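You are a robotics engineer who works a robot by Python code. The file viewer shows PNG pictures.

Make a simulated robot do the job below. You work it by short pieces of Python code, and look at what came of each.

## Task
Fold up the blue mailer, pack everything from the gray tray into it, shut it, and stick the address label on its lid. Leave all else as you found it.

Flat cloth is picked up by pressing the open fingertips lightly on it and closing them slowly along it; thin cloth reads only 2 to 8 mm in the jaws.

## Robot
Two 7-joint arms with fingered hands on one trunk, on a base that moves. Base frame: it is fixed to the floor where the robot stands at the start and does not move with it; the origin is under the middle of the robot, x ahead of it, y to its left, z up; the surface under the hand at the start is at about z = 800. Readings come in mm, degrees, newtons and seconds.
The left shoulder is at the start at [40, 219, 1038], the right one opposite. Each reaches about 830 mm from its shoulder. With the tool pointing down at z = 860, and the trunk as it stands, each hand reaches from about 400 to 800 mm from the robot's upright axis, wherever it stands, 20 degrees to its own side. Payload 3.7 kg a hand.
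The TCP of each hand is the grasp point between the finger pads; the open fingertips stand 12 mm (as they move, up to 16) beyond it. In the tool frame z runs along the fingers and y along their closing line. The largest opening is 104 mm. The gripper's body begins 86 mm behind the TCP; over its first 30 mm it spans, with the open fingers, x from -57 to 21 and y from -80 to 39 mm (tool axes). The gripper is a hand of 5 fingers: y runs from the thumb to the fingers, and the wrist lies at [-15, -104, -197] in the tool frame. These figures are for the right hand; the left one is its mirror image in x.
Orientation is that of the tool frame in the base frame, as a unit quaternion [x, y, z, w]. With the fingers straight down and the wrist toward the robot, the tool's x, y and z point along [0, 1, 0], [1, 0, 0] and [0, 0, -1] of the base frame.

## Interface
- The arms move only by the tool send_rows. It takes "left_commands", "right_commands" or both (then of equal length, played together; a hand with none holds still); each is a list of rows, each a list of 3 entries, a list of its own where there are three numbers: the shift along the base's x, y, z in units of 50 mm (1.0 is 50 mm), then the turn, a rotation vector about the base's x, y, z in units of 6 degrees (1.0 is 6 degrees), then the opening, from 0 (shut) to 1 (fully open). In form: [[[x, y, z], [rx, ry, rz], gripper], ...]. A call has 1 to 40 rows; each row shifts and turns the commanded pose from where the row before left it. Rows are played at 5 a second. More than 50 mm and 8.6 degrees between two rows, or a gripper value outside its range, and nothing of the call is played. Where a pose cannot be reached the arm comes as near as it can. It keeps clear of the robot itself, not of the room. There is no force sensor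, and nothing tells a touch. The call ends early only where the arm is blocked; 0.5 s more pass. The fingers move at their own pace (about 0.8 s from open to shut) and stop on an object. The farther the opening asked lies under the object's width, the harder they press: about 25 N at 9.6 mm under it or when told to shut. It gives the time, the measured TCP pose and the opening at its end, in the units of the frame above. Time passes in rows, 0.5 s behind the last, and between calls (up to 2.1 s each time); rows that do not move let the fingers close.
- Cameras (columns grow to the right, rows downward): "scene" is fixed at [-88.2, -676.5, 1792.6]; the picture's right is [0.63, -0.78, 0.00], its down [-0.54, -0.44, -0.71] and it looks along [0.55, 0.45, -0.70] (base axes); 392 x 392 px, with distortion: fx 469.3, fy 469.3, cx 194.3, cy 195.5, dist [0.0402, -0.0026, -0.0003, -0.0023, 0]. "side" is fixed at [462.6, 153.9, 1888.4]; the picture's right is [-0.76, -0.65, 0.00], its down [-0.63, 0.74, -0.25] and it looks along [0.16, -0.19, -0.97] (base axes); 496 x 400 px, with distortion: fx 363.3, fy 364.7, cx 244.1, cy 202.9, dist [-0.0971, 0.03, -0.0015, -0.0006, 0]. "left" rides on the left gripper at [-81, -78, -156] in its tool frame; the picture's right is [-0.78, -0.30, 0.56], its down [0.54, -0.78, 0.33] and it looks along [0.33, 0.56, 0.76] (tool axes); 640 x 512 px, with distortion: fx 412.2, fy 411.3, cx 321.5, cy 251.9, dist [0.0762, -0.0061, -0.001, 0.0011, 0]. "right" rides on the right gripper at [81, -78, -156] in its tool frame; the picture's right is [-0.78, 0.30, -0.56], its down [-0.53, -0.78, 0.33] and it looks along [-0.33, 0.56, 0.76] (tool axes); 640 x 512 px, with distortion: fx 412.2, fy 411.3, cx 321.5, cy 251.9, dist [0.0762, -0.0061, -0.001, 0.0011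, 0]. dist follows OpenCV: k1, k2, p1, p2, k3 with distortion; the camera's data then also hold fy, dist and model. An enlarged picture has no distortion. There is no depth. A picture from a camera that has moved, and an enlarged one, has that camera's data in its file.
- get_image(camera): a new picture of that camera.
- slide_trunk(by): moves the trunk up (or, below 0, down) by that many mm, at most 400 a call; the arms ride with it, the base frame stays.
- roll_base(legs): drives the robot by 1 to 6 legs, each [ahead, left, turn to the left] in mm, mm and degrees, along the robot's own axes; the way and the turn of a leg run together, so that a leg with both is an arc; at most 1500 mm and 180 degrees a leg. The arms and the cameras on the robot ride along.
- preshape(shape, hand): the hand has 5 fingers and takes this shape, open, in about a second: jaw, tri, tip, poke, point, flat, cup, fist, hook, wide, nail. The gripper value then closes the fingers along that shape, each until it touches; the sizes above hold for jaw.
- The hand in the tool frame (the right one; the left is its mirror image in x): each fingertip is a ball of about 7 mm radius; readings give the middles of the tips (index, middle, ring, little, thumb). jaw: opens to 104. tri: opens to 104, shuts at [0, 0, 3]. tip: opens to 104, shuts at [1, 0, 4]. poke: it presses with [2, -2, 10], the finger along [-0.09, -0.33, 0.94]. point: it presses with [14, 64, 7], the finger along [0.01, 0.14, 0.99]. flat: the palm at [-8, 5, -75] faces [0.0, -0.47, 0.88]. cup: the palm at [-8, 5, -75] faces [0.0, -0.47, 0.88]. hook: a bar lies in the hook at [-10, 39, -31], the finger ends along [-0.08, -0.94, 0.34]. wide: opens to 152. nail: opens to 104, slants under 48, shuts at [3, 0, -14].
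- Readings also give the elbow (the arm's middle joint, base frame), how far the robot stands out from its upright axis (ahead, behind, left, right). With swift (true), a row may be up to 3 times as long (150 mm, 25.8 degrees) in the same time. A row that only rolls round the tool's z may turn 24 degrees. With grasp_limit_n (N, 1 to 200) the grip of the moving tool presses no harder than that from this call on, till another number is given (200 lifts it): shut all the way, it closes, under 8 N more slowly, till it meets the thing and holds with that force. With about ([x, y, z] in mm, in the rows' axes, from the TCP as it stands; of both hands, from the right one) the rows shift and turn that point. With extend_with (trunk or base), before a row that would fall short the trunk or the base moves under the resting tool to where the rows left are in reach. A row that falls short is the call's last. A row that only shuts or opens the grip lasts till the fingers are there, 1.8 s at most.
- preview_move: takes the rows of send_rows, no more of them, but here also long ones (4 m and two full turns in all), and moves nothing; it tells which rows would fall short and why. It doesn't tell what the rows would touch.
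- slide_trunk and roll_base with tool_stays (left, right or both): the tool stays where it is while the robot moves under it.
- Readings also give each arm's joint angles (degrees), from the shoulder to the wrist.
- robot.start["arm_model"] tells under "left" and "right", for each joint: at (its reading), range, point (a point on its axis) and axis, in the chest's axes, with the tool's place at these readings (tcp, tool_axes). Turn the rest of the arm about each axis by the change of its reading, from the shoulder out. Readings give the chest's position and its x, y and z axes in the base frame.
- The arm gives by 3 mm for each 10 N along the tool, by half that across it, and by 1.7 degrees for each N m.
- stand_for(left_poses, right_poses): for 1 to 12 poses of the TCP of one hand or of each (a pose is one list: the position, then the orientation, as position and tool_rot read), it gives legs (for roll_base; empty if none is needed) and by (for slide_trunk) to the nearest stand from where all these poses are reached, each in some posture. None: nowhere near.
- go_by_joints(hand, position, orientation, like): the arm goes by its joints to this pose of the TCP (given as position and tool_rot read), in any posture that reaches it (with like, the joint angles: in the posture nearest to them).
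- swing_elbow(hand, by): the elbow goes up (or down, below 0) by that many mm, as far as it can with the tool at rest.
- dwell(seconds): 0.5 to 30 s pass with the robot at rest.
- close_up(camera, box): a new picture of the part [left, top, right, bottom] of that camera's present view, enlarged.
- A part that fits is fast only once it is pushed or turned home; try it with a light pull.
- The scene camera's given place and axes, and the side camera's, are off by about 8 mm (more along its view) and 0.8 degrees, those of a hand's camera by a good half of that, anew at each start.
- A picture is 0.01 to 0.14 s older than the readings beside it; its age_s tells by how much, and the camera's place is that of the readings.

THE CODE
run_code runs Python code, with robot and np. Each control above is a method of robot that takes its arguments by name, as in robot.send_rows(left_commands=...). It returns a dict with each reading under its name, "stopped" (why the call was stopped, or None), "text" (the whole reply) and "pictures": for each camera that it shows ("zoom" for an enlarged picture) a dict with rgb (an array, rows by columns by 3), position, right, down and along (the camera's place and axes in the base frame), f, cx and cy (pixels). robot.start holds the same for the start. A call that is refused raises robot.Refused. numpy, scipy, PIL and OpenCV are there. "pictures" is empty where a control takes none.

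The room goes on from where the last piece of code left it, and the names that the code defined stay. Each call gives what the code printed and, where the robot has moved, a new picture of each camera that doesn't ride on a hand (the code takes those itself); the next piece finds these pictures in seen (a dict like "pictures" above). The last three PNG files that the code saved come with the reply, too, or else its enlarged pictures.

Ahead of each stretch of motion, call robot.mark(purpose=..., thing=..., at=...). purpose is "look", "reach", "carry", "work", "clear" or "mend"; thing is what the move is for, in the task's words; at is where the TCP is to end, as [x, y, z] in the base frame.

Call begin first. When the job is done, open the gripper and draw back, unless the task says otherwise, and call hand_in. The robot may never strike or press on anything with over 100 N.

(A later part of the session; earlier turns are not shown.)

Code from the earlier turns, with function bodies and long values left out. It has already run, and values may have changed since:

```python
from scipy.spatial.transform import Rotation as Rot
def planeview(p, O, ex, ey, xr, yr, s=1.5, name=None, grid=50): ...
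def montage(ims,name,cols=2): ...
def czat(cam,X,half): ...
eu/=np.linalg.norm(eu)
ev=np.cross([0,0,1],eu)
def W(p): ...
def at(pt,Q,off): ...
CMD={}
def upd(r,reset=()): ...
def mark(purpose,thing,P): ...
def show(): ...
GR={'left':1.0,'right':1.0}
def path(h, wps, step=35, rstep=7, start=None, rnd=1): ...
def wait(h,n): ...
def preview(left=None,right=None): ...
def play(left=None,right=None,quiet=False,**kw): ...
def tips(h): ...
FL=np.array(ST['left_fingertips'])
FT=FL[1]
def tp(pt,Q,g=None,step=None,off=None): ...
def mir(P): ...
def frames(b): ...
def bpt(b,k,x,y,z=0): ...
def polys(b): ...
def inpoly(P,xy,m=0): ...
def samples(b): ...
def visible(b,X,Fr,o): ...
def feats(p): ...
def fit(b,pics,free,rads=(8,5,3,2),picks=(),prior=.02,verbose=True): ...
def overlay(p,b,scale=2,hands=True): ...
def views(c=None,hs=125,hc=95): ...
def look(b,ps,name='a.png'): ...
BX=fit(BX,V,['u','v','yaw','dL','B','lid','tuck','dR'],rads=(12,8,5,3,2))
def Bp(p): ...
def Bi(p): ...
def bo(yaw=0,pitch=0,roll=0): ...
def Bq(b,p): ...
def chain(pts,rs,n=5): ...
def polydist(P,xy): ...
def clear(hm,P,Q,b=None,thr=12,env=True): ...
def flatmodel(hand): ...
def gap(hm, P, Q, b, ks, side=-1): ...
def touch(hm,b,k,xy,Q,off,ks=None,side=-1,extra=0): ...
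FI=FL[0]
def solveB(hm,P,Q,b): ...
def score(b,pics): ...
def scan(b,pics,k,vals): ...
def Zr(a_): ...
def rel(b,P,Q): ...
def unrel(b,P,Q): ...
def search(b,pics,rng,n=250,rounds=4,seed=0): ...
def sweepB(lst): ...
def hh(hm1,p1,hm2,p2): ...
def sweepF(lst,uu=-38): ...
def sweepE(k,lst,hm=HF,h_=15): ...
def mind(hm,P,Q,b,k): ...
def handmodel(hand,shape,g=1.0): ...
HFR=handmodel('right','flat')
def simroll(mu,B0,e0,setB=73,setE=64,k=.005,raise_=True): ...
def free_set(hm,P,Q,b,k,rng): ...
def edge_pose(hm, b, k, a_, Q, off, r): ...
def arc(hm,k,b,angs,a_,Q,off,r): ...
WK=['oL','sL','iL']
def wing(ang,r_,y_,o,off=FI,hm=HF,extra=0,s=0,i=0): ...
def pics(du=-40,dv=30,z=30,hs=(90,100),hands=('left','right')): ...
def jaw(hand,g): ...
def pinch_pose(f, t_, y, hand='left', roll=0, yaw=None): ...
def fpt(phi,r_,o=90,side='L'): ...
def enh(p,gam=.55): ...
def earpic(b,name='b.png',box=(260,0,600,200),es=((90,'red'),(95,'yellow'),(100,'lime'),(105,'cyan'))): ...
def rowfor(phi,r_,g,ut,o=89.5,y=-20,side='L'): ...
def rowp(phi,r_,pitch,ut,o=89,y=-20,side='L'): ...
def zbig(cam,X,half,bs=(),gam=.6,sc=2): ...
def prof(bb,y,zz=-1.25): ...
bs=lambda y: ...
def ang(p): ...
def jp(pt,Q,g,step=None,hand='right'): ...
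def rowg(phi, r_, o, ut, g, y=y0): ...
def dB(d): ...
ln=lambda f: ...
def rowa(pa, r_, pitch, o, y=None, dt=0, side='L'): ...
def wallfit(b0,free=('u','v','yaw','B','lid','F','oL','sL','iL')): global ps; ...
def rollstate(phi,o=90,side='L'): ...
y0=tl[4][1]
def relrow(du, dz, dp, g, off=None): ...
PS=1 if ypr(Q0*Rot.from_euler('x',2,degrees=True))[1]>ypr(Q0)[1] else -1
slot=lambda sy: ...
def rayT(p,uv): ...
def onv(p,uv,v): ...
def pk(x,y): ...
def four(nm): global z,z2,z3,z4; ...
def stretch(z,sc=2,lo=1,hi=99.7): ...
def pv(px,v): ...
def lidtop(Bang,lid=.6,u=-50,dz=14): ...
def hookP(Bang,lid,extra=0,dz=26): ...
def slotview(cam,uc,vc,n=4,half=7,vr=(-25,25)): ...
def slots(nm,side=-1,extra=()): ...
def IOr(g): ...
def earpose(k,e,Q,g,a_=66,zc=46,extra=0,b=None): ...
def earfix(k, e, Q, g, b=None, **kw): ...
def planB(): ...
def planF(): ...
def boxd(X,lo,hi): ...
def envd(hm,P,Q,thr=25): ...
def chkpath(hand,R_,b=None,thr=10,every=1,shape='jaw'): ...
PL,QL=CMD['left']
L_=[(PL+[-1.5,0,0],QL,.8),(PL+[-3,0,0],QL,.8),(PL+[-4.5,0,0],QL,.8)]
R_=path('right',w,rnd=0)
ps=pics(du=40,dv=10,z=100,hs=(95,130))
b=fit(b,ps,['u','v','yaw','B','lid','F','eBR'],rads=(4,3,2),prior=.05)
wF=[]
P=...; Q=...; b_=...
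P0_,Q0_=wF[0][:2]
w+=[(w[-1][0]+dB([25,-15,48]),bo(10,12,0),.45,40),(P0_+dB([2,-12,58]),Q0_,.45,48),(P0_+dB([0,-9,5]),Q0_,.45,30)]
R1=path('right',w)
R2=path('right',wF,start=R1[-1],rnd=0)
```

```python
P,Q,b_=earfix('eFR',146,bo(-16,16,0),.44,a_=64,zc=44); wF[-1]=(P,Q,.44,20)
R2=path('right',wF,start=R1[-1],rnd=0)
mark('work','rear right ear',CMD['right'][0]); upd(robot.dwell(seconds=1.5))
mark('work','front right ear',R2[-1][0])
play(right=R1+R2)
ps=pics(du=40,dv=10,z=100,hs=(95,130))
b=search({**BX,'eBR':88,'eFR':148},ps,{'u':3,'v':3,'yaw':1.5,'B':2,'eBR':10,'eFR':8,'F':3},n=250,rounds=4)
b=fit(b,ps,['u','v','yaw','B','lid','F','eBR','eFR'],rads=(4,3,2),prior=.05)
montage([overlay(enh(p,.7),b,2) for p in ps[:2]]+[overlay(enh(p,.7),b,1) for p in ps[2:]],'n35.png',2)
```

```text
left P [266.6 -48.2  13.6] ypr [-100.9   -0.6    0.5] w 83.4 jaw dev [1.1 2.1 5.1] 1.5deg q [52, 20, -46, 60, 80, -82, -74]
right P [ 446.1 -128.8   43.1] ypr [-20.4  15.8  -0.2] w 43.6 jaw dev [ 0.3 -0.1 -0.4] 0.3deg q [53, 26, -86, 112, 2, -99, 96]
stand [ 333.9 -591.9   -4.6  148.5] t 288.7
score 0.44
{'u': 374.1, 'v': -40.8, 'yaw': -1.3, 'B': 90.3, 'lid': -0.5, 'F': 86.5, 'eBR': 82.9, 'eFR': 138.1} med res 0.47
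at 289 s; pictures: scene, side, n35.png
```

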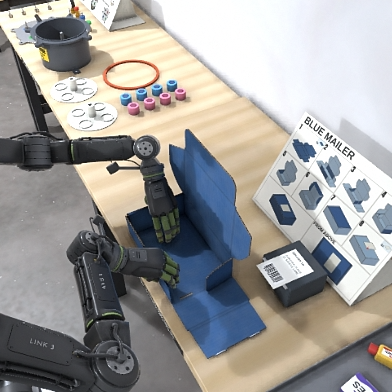

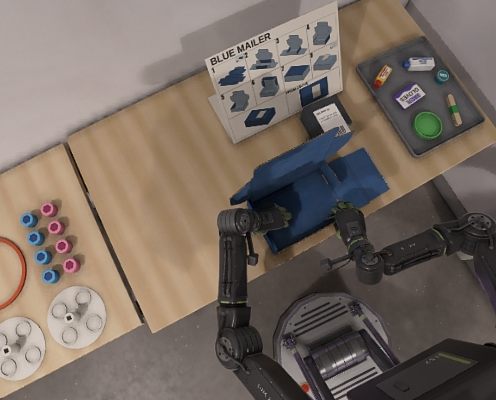

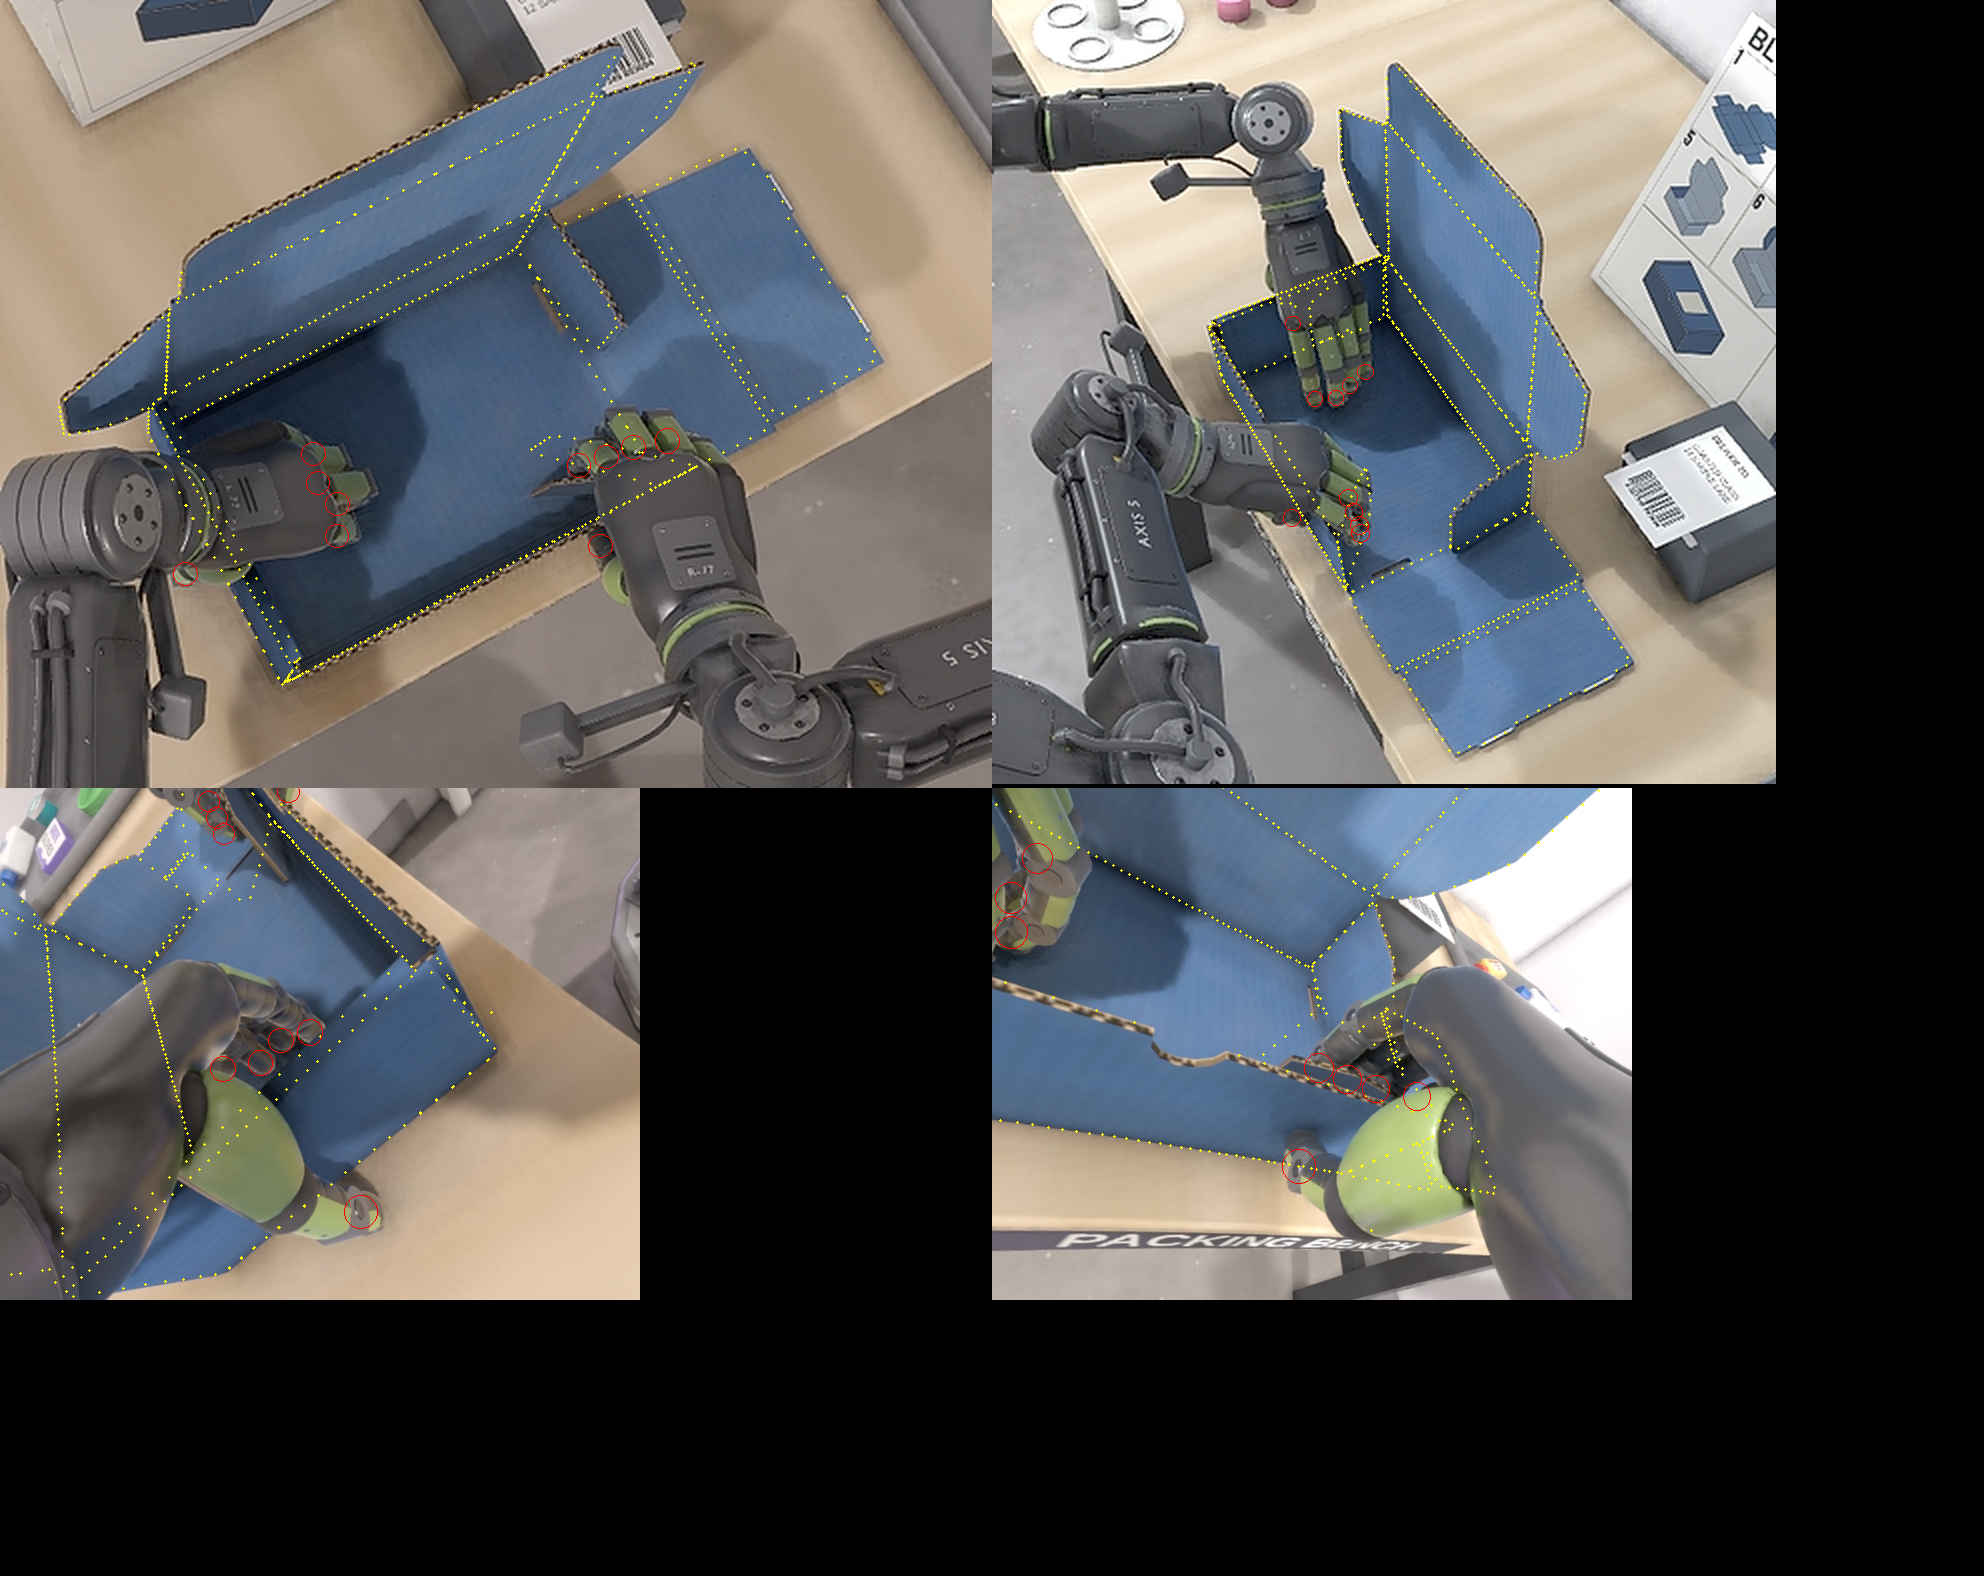

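```python
b=search({**b,'eFR':160},ps,{'eFR':8},n=40,rounds=3); b=fit(b,ps,['u','v','yaw','F','eBR','eFR'],rads=(3,2),prior=.05)
BX.update({k:b[k] for k in ('u','v','yaw','eBR','eFR')})
print([Bi(t).round(1) for t in tips('right')],[Bi(t).round(1) for t in tips('left')])
piv=tips('left')[:2].mean(0); piv[2]=0
def rotbox(b,piv,d):
    c=Rot.from_euler('z',d,degrees=True).apply(np.array([b['u'],b['v'],0])-piv)+piv; return {**b,'u':c[0],'v':c[1],'yaw':b['yaw']+d}
PR,QR=CMD['right']; w=[]
for d in (-3,-6,-9,-11):
    Rz=Rot.from_euler('z',d,degrees=True); w.append((Rz.apply(PR-piv)+piv,Rot.from_euler('z',d*.3,degrees=True)*QR,.44))
PL,QL=CMD['left']
L_=[(PL+[0,0,3.5],QL,.8)]*5+[(PL+[0,0,1],QL,.8),(PL+[0,0,-2],QL,.8)]
R_=wait('right',1)+w
mark('mend','blue mailer',R_[-1][0])
play(left=L_,right=R_)
b0=rotbox(BX,piv,-10); 
BX.update({k:b0[k] for k in ('u','v','yaw')})
ps=pics(du=40,dv=10,z=100,hs=(95,130))
b=search(b0,ps,{'u':5,'v':6,'yaw':3,'eFR':10},n=250,rounds=4)
b=fit(b,ps,['u','v','yaw','B','lid','F','eBR','eFR'],rads=(4,3,2),prior=.05)
montage([overlay(enh(p,.7),b,2) for p in ps[:2]]+[overlay(enh(p,.7),b,1) for p in ps[2:]],'n36.png',2)
```

```text
score 0.44
{'u': 374.0, 'v': -40.7, 'yaw': -1.2, 'F': 86.4, 'eBR': 82.9, 'eFR': 166.6} med res 0.48
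[array([ 78.4, -56.9,  47.3]), array([ 94.6, -59.9,  49.6]), array([110.6, -62.8,  53. ]), array([125.7, -69.4,  65.3]), array([  68. , -103.3,   37.7])] [array([-60.6, -23.6,   8.6]), array([-51.3,  -6.7,  10.1]), array([-55.9,   9.7,  13.2]), array([-52.5,  24.4,  27.5]), array([-152.9,   -2.4,   11. ])]
left P [264.9 -51.2  13.3] ypr [-101.4   -0.4    0.2] w 78.7 jaw dev [-0.6 -0.9  6.8] 1.6deg q [52, 20, -46, 60, 80, -82, -74]
right P [ 429.1 -148.8   44.1] ypr [-23.7  15.8   0. ] w 46.3 jaw dev [-0.2  2.9  0.6] 0.2deg q [51, 22, -86, 113, 0, -106, 98]
stand [ 334.  -592.    -4.6  148.8] t 290.9
score 0.44
{'u': 372.3, 'v': -49.3, 'yaw': -5.1, 'B': 90.6, 'lid': -1.2, 'F': 85.8, 'eBR': 81.7, 'eFR': 170.1} med res 0.40
at 291 s; pictures: scene, side, n36.png
```

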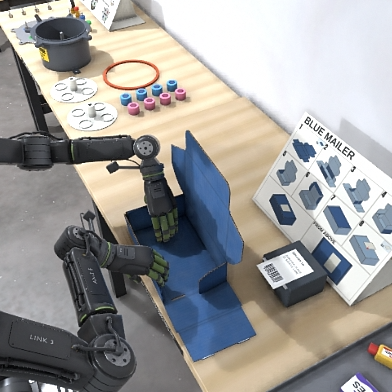

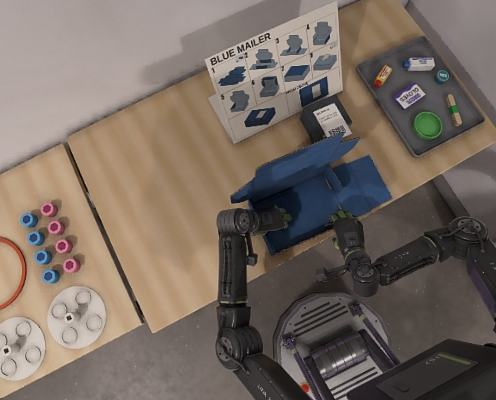

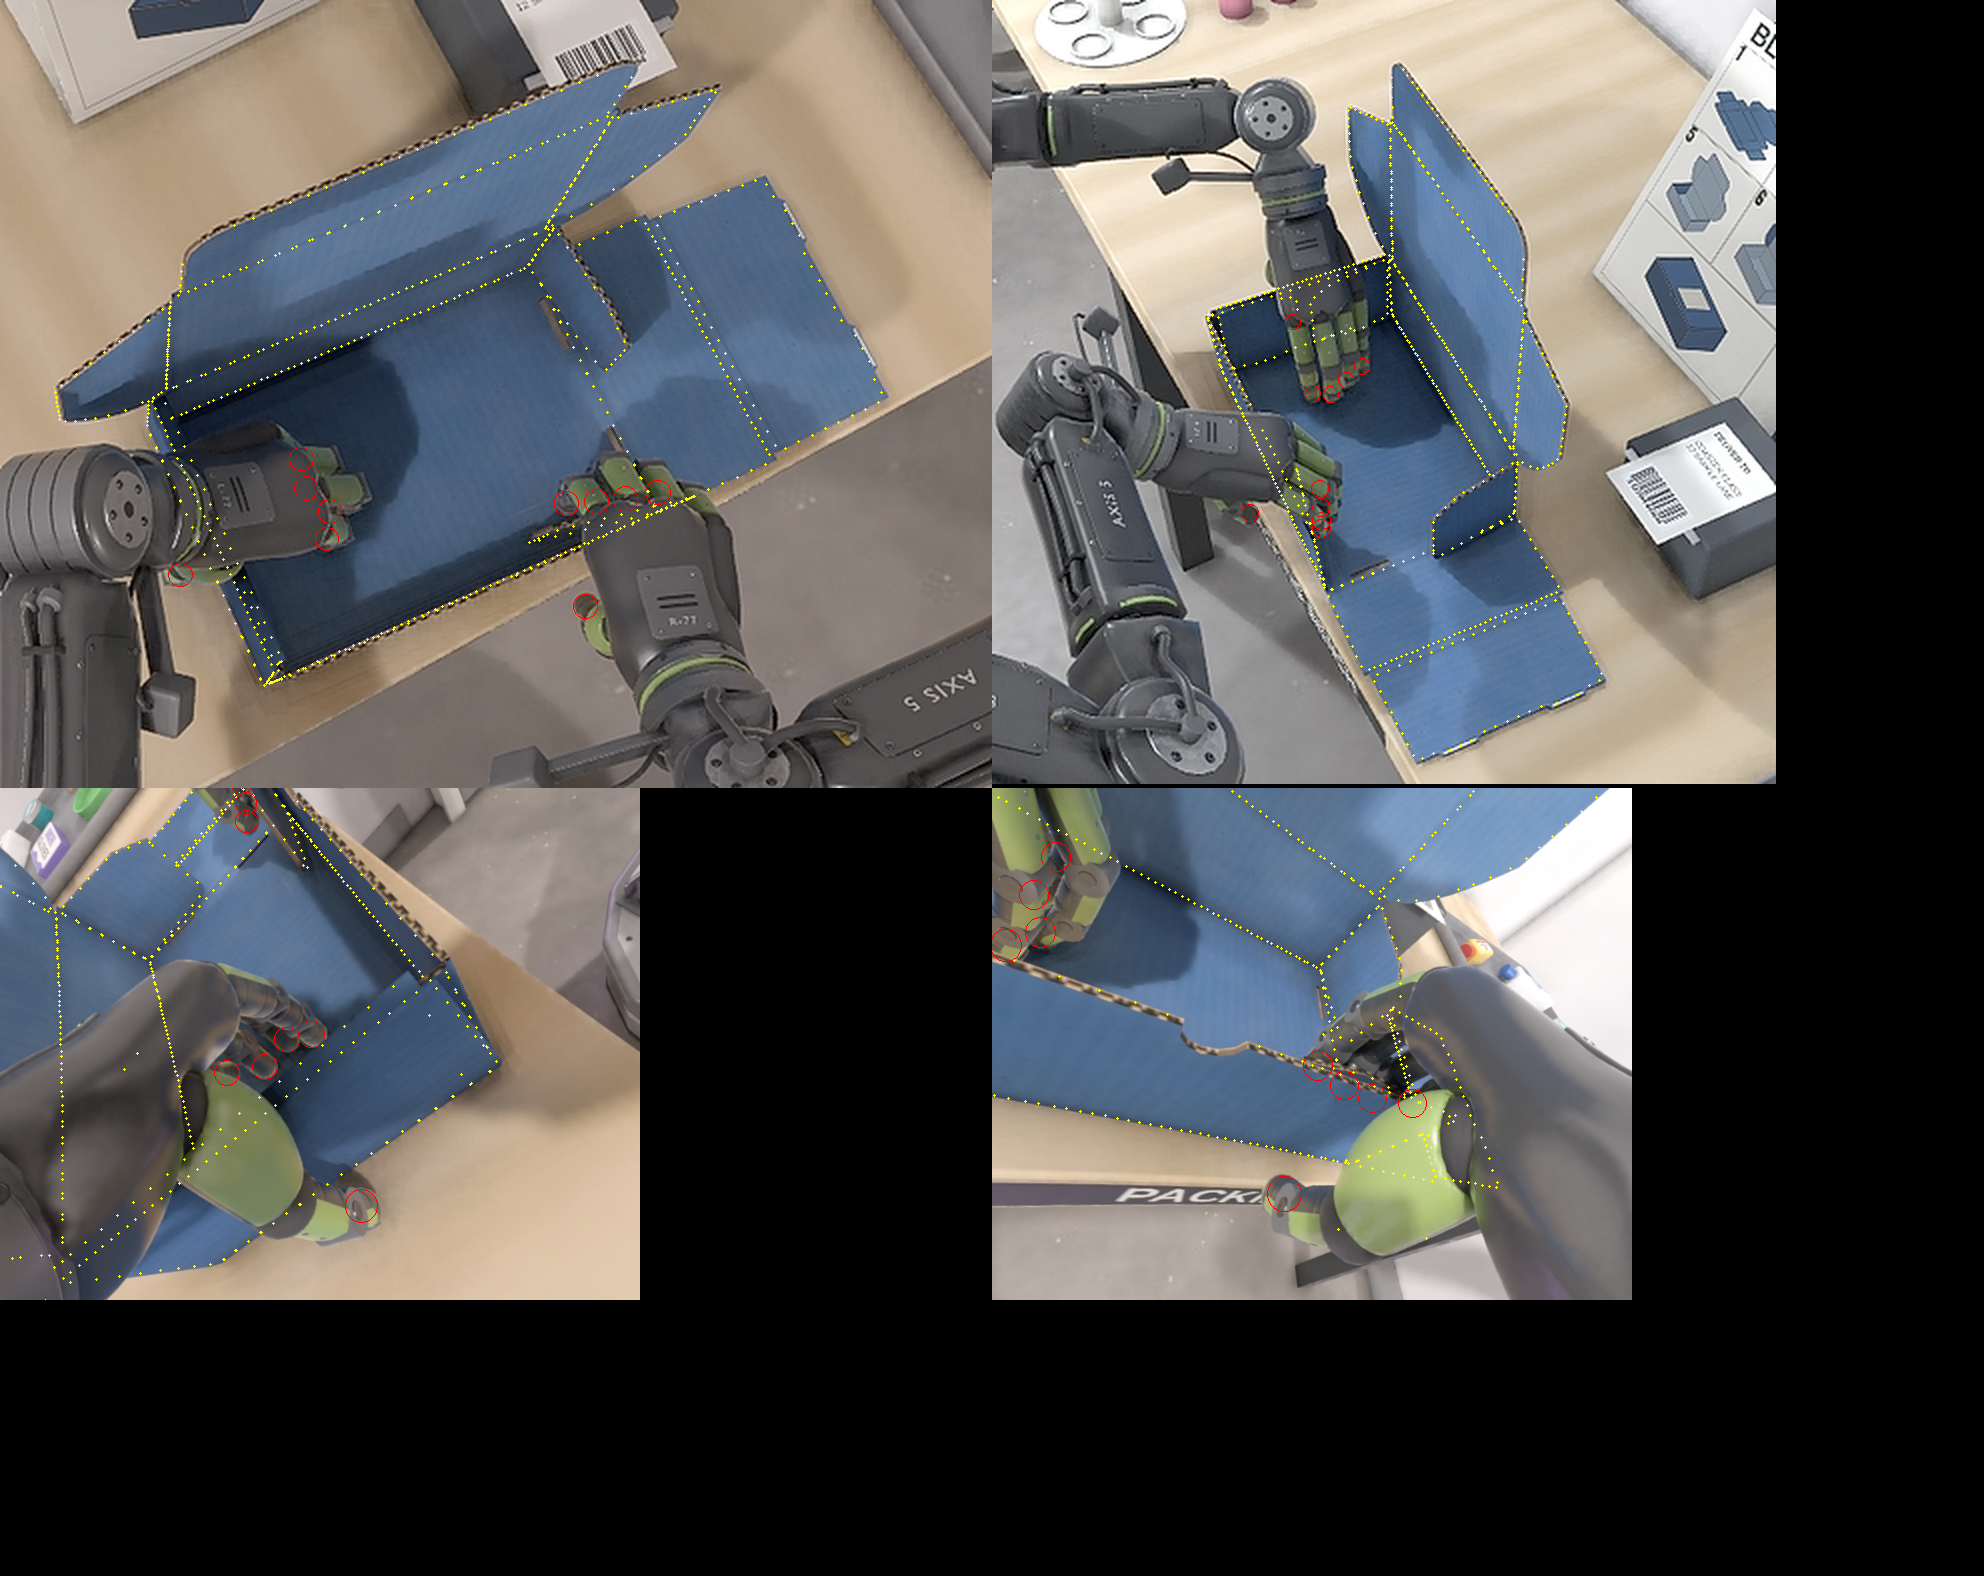

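```python
BX.update({k:b[k] for k in ('u','v','yaw','eBR','eFR','F')})
PL,QL=CMD['left']; PR,QR=CMD['right']; print(PL)
up=np.array([PL[0]+2,PL[1]-8,19.]); dn=np.array([PL[0]+3,PL[1]-14,6.])
L_=[(PL+[0,0,7],QL,.8),(up+[0,6,0],QL,.8),(up,QL,.8),(up+[1,-6,0],QL,.8),(dn+[0,0,6],QL,.8),(dn,QL,.8)]
R_=wait('right',1)+[(PR+[-1,-6,0],QR,.44),(PR+[-2,-13,0],QR,.44),(PR+[-3,-19,0],QR,.44),(PR+[-3,-19,0],QR,.44),(PR+[-3,-15,0],QR,.47)]
mark('mend','blue mailer',R_[-1][0])
play(left=L_,right=R_)
b0={**BX,'v':BX['v']-16,'yaw':BX['yaw']-3,'eFR':163}
ps=pics(du=40,dv=-10,z=100,hs=(95,130))
b=search(b0,ps,{'u':5,'v':8,'yaw':3,'eFR':10},n=250,rounds=4)
b=fit(b,ps,['u','v','yaw','B','lid','F','eBR','eFR'],rads=(4,3,2),prior=.05)
montage([overlay(enh(p,.7),b,2) for p in ps[:2]]+[overlay(enh(p,.7),b,1) for p in ps[2:]],'n37.png',2)
for x in (170,200,250,290): print(x,bpt(b,'oR',x,-86.5 if x<210 else -81).round(1))
```

```text
[265.48566773 -50.27633514   6.5       ]
left P [266.7 -64.4  15.5] ypr [-101.2   -1.5    0.3] w 83.7 jaw dev [-1.8 -0.1  9.5] 0.6deg q [50, 22, -46, 66, 79, -82, -71]
right P [ 426.  -165.5   41.4] ypr [-23.7  15.9  -0. ] w 48.4 jaw dev [-0.4  1.2 -2.1] 0.1deg q [51, 22, -88, 115, 0, -109, 100]
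stand [ 333.9 -591.9   -4.6  150.3] t 292.6
score 0.44
{'u': 372.1, 'v': -64.9, 'yaw': -8.9, 'B': 90.9, 'lid': -1.6, 'F': 86.8, 'eBR': 81.3, 'eFR': 159.3} med res 0.44
170 [ 526.6 -176.7    1.2]
200 [ 556.3 -181.3    1.2]
250 [ 606.5 -183.6    1.2]
290 [ 646.1 -189.8    1.2]
at 293 s; pictures: scene, side, n37.png
```

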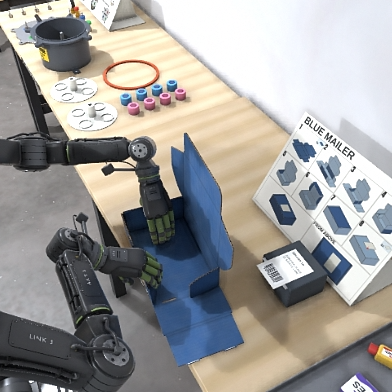

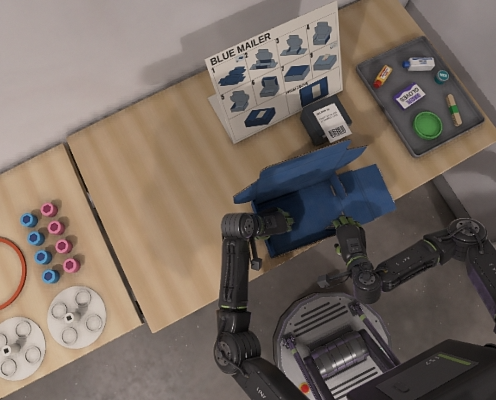

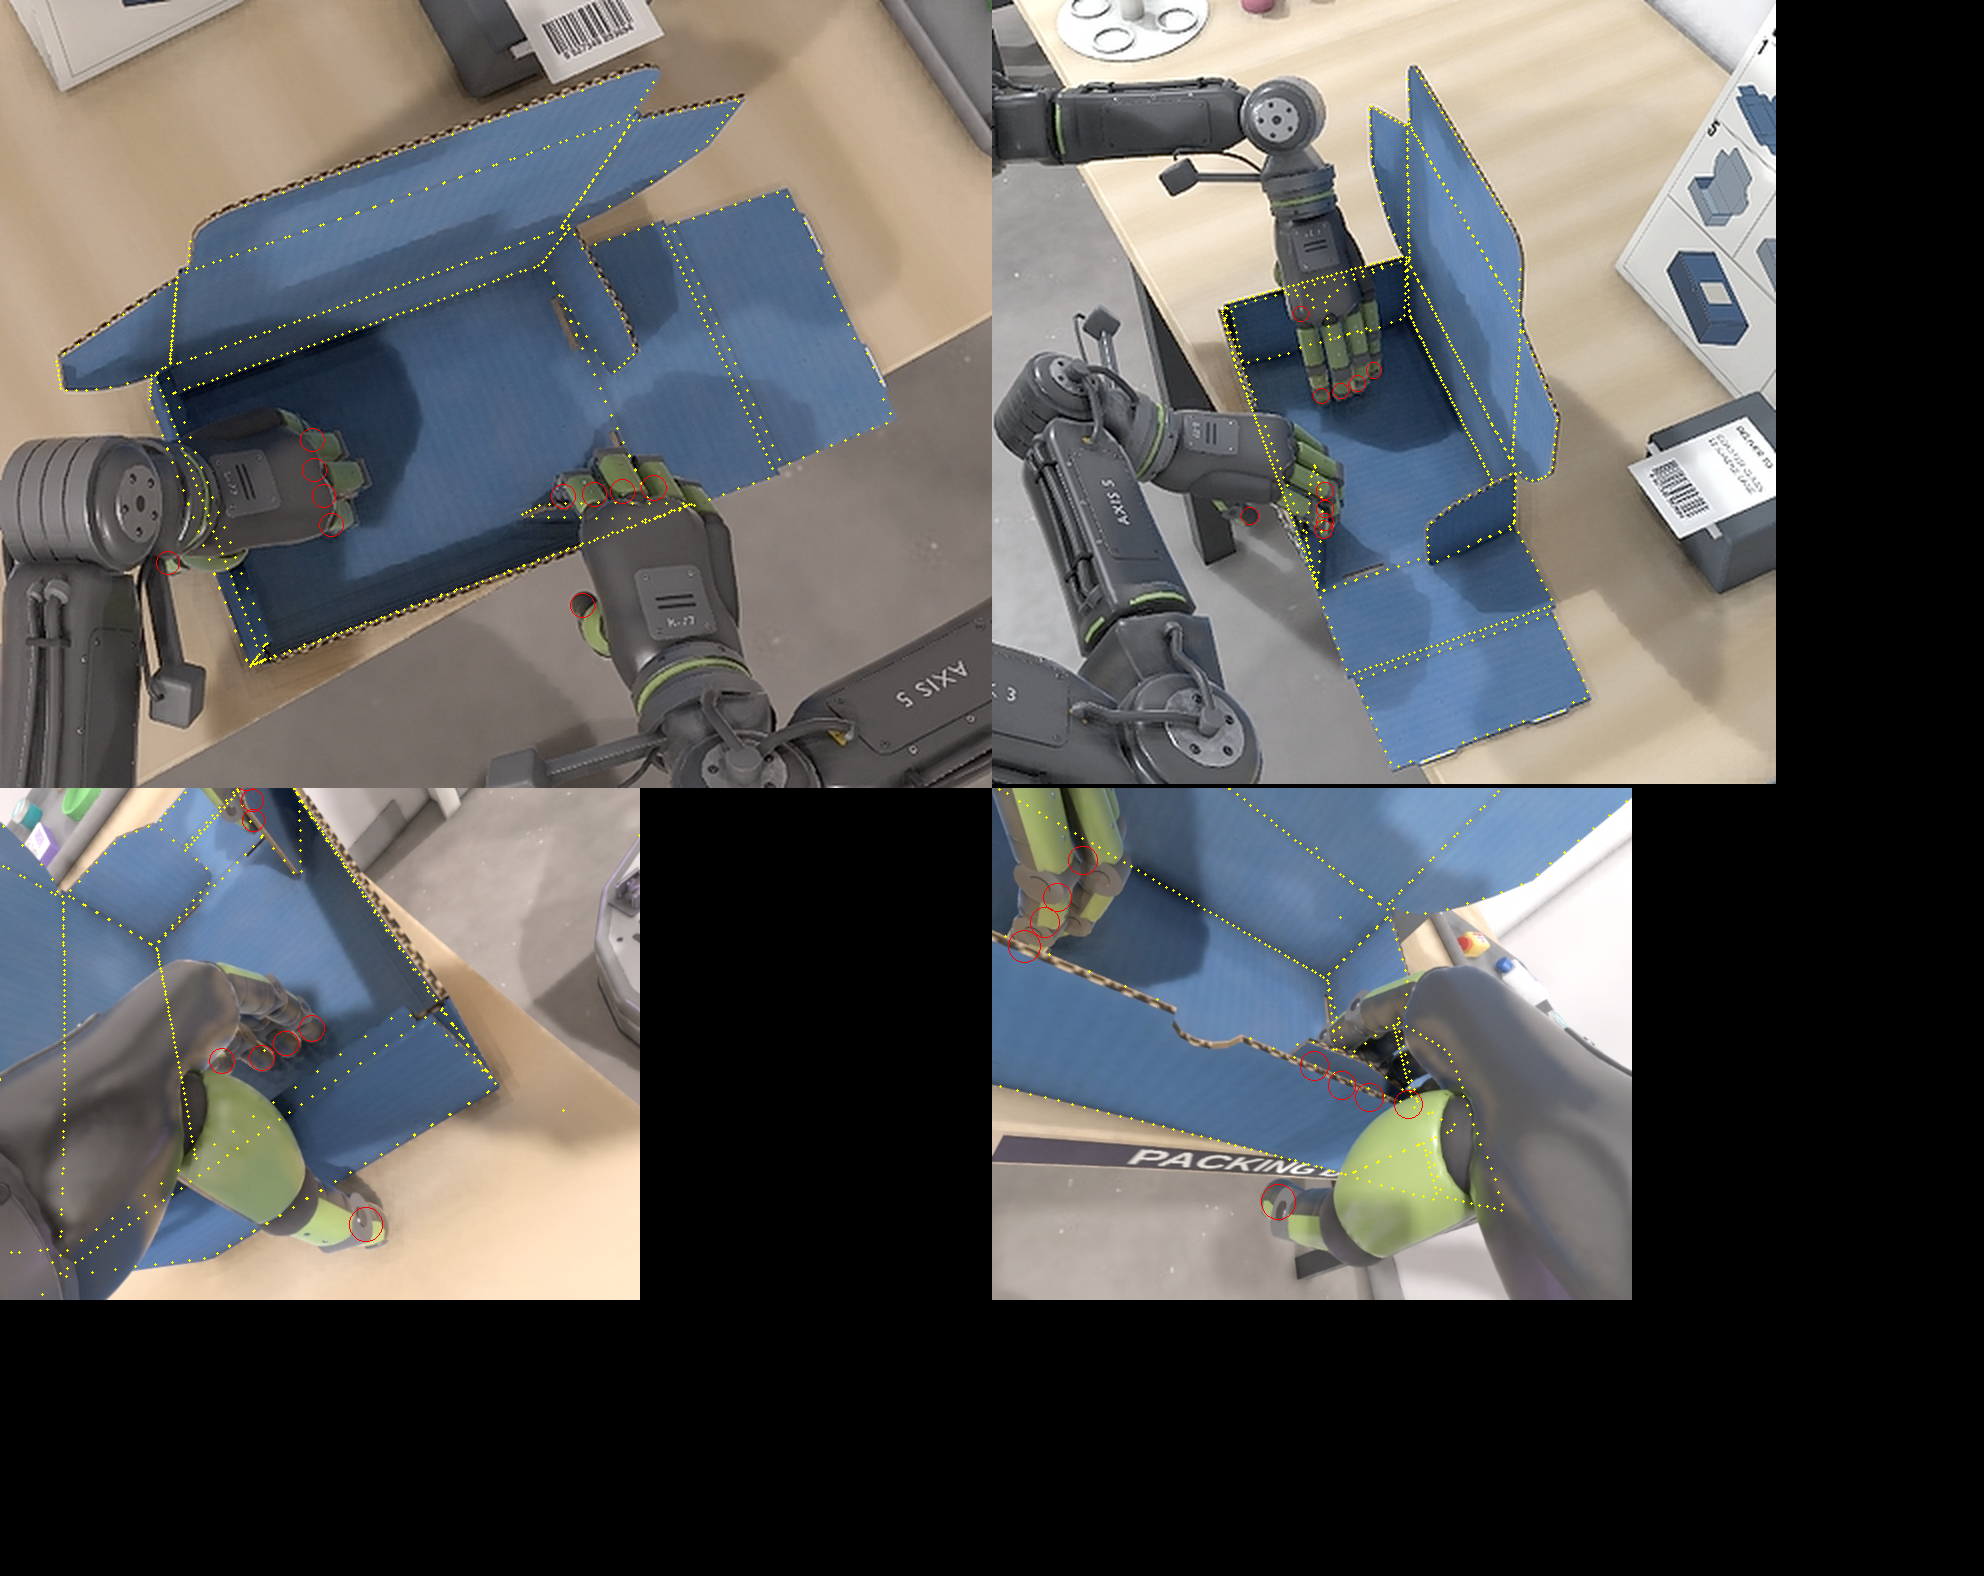

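```python
BX.update({k:b[k] for k in ('u','v','yaw','eBR','eFR','F')})
import linecache
ks=[k for k in linecache.cache if k.startswith('<') or 'piece' in k or 'cell' in k]
print(len(ks),ks[:3],ks[-3:])
hits=[k for k in ks if len(linecache.cache[k])>2 and any(('wing(' in l) for l in linecache.cache[k][2])]
print(hits)
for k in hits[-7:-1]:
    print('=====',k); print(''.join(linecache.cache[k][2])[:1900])
```

```text
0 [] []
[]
at 293 s; pictures: none, as the robot has not moved
```

```python
print(wing.__code__.co_filename, rowa.__code__.co_filename, earfix.__code__.co_filename)
print(WK, y0, PS)
```

```text
code89 code122 code171
['oL', 'sL', 'iL'] -14.919931905740368 -1
at 293 s; pictures: none, as the robot has not moved
```

```python
FTR=FT*[-1,1,1]; FIR=FI*[-1,1,1]; FLR=FL*[-1,1,1]
def tpr(pt,Q,step=None,g=1): P,Q=at(pt,Q,FTR); return (P,Q,g,step)
Pa,Qa_,b_=earfix('eFR',135,bo(-12,15,0),.65,a_=62,zc=52)
Pb,Qb_,b_=earfix('eFR',118,bo(-8,14,0),.75,a_=62,zc=74)
hov=tpr(Bp([204,-122,45]),bo(20,22,0),45)
w=[(Pa,Qa_,.65,30),(Pb+dB([4,0,4]),Qb_,.75,30),(Pb+dB([35,-25,32]),bo(0,16,0),.8,40),(Pb+dB([85,-95,25]),bo(12,20,0),.9,48),hov]
R_=path('right',w); chkpath('right',R_,b={**BX,'eFR':105},thr=10)
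print(clear(HFR,*hov[:2],BX,thr=40))
r=preview(right=R_)
if 'every row' in r['text']:
    mark('reach','right side wall of the blue mailer',hov[0])
    play(right=R_,quiet=True); upd(robot.preshape(shape='flat',hand='right')); GR['right']=1; show()
    ps=pics(du=40,dv=-10,z=100,hs=(95,130))
    b=search({**BX,'eFR':100},ps,{'u':2,'v':2,'yaw':1,'eFR':15,'F':2},n=200,rounds=4)
    b=fit(b,ps,['u','v','yaw','B','lid','F','eBR','eFR'],rads=(4,3,2),prior=.05)
    montage([overlay(enh(p,.7),b,2) for p in ps[:2]]+[overlay(enh(p,.7),b,1) for p in ps[2:]],'n38.png',2)
```

```text
[ 88. -81.  51.] [-21.  15.   0.] 0.65 ['middle/eFR+ -0', 'ring/eFR- -3', 'little/eFR- 9'] []
[100. -78.  62.] [-19.  14.  -0.] 0.7 ['index/eFR+ 4', 'middle/eFR- -5'] []
[111. -81.  75.] [-17.  14.   0.] 0.75 ['index/eFR+ -0', 'middle/eFR- 7'] []
[125. -91.  89.] [-13.  15.   0.] 0.78 [] []
[ 143. -109.   99.] [-9. 16.  0.] 0.8 [] []
[ 165. -138.  100.] [-3. 18.  0.] 0.85 [] []
[ 187. -168.   88.] [ 3. 20.  0.] 0.9 [] []
[ 202. -186.   60.] [ 6. 21.  0.] 0.93 [] []
[ 213. -199.   24.] [ 8. 21.  0.] 0.97 [] []
[ 225. -212.  -12.] [11. 22.  0.] 1.0 [] []
[]
preview 10 right hand would fall short: row 7 (row 7: joint 4 at its end (1 is at the shoulder); short by 39.0 mm and 6.0 degrees; another posture of the arm reaches the last pose; with extend_with the robot looks for a place from which the rows are in reach)
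right fingertips at the last pose, as now bent (base frame): [[209.0, -216.0, 796.0], [205.0, -233.0, 796.0], [202.0, -249.0, 800.0], [197.0, -263.0, 812.0], [149.0, -212.0, 773.0]]
at 293 s; pictures: scene, side
```

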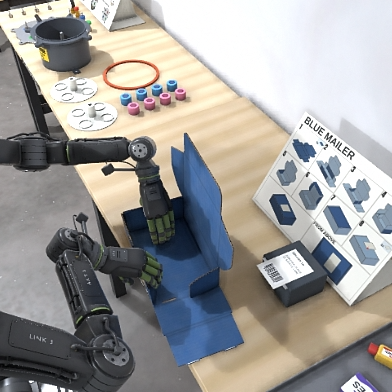

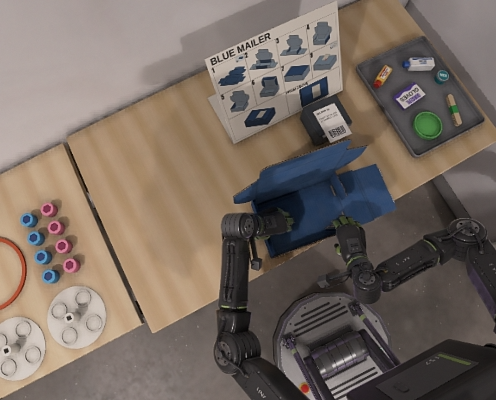

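```python
WKR=['oR','sR','iR']
def wingR(ang,r_,y_,o,off=None,extra=0):
    bb={**BX,'oR':ang,'sR':0,'iR':0}; Q=bo(*o); off=FTR if off is None else off
    return touch(HFR,bb,'oR' if r_<=78 else 'iR',(132+r_,y_),Q,off,WKR,extra=extra),Q,bb
hov=tpr(Bp([206,-120,22]),bo(20,22,0),45)
w=[(Pa,Qa_,.65,30),(Pb+dB([4,0,4]),Qb_,.75,30),(Pb+dB([38,-12,26]),bo(2,15,0),.8,40),(Bp([190,-122,68]),bo(12,18,0),.85,48),(Bp([212,-170,15]),bo(18,21,0),.9,48),hov]
R_=path('right',w); chkpath('right',R_,b={**BX,'eFR':105},thr=12)
print(clear(HFR,*hov[:2],BX,thr=40))
Qa=bo(18,22,0)
wp=[tpr(Bp([204,-102,-9]),Qa,18),tpr(Bp([204,-77,-9]),Qa,10)]
for ang,r_,y_,o in ((10,74,-76,(19,21,0)),(26,75,-76,(26,17,-5)),(38,74,-76,(35,15,-11)),(50,73,-73,(47,12,-14)),(62,70,-68,(60,9,-12)),(74,68,-63,(72,5,-8)),(82,67,-59,(80,2,-4)),(87,66,-56,(86,0,0))):
    P,Q,bb=wingR(ang,r_,y_,o); wp.append((P,Q,1,20)); R,t=frames(bb)['oR']
    print(ang,[((P+Q.apply(x)-t)@R).round(0) for x in FLR[:3]],clear(HFR,P,Q,bb,thr=6))
R2=path('right',wp,start=R_[-1],rnd=0,rstep=6.5)
r=preview(right=R_+R2)
```

```text
[ 88. -81.  51.] [-21.  15.   0.] 0.65 ['middle/eFR+ -0', 'ring/eFR- -3', 'little/eFR- 9'] []
[100. -78.  62.] [-19.  14.  -0.] 0.7 ['index/eFR+ 4', 'middle/eFR- -5', 'ring/eFR- 11'] []
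[111. -80.  75.] [-17.  14.   0.] 0.75 ['index/eFR+ -1', 'middle/eFR- 7'] []
[126. -84.  86.] [-12.  14.   0.] 0.78 [] []
[145. -93.  91.] [-7. 15.  0.] 0.8 [] []
[ 167. -106.   83.] [-2. 16.  0.] 0.82 [] []
[ 187. -124.   65.] [ 3. 18.  0.] 0.85 [] []
[ 201. -146.   41.] [ 6. 20.  0.] 0.88 [] []
[ 211. -169.   15.] [ 9. 21. -0.] 0.9 [] []
[ 219. -190.  -10.] [10. 22.  0.] 0.95 [] []
[ 227. -210.  -35.] [11. 22.  0.] 1.0 [] []
['middle/oR+ 31', 'ring/oR+ 38', 'middle/sR+ 35', 'ring/sR+ 39', 'middle/iR+ 36', 'ring/iR+ 38']
10 [array([189., -94.,  -6.]), array([206., -76., -13.]), array([230., -78., -15.])] ['index/oR- 2', 'middle/oR- -0', 'middle/sR- 2', 'middle/iR- 4', 'ring/iR- 5']
26 [array([193., -96.,  -2.]), array([207., -76., -11.]), array([230., -76., -17.])] ['index/oR- 2', 'middle/oR- 0', 'middle/sR- 1', 'middle/iR- 2']
38 [array([196., -98.,  -1.]), array([206., -76.,  -9.]), array([228., -72., -18.])] ['index/oR- 4', 'middle/oR- -0', 'middle/sR- 0', 'middle/iR- 1']
50 [array([199., -97.,  -2.]), array([205., -73.,  -8.]), array([225., -65., -19.])] ['index/oR- 3', 'middle/oR- 0', 'middle/sR- 1', 'middle/iR- 1']
62 [array([201., -94.,  -5.]), array([202., -68.,  -8.]), array([218., -55., -21.])] ['index/oR- 1', 'middle/oR- -0', 'middle/sR- 3', 'middle/iR- 5']
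74 [array([204., -89.,  -9.]), array([200., -63.,  -8.]), array([212., -46., -21.])] ['index/oR- 1', 'middle/oR- -0', 'index/sR- 5', 'middle/sR- 5']
82 [array([205., -84., -13.]), array([199., -59.,  -8.]), array([207., -39., -20.])] ['index/oR- 5', 'middle/oR- 0', 'index/sR- 6']
87 [array([206., -80., -16.]), array([198., -56.,  -8.]), array([204., -35., -18.])] ['middle/oR- 0']
preview 31 every row is in reach
right fingertips at the last pose, as now bent (base frame): [[297.0, -276.0, 844.0], [310.0, -287.0, 844.0], [324.0, -295.0, 848.0], [338.0, -302.0, 860.0], [266.0, -333.0, 845.0]]
at 293 s; pictures: scene, side
```

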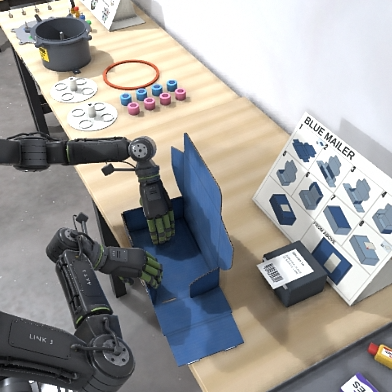

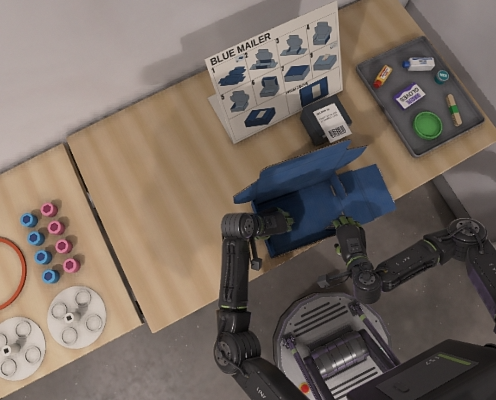

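```python
mark('reach','right side wall of the blue mailer',hov[0])
play(right=R_,quiet=True); upd(robot.preshape(shape='flat',hand='right')); GR['right']=1; show()
ps=pics(du=40,dv=-10,z=100,hs=(95,130))
b=search({**BX,'eFR':100},ps,{'u':2,'v':2,'yaw':1,'eFR':15,'F':2},n=200,rounds=4)
b=fit(b,ps,['u','v','yaw','B','lid','F','eBR','eFR'],rads=(4,3,2),prior=.05)
montage([overlay(enh(p,.7),b,2) for p in ps[:2]]+[overlay(enh(p,.7),b,1) for p in ps[2:]],'n38.png',2)
print([Bi(t).round(1) for t in tips('right')])
planeview([czat('side',W([560,-160,0]),40)],W([0,0,0]),eu,ev,(460,680),(-220,-110),4,'n39.png',20)
```

```text
left P [266.7 -64.   15.7] ypr [-101.1   -0.7    0.4] w 84.1 jaw dev [-1.8  0.2  9.7] 1.4deg q [50, 22, -45, 65, 80, -82, -71]
right P [ 559.9 -307.8  -35.6] ypr [11.4 22.  -0.1] w 0.0 flat dev [-3.5 -0.3 -0.6] 0.3deg q [28, 69, -100, 129, -48, -56, 107]
stand [ 334.  -592.    -4.6  151.2] t 296.4
score 0.47
{'u': 373.2, 'v': -65.1, 'yaw': -8.8, 'B': 91.0, 'lid': -1.8, 'F': 87.0, 'eBR': 81.2, 'eFR': 91.1} med res 0.42
[array([ 186.4, -142.1,   16.2]), array([ 201.8, -122.9,   19.2]), array([ 225.2, -125.2,   18.6]), array([ 254.4, -142.2,   18.4]), array([ 169. , -198.5,   25.4])]
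at 296 s; pictures: scene, side, n38.png, n39.png
```

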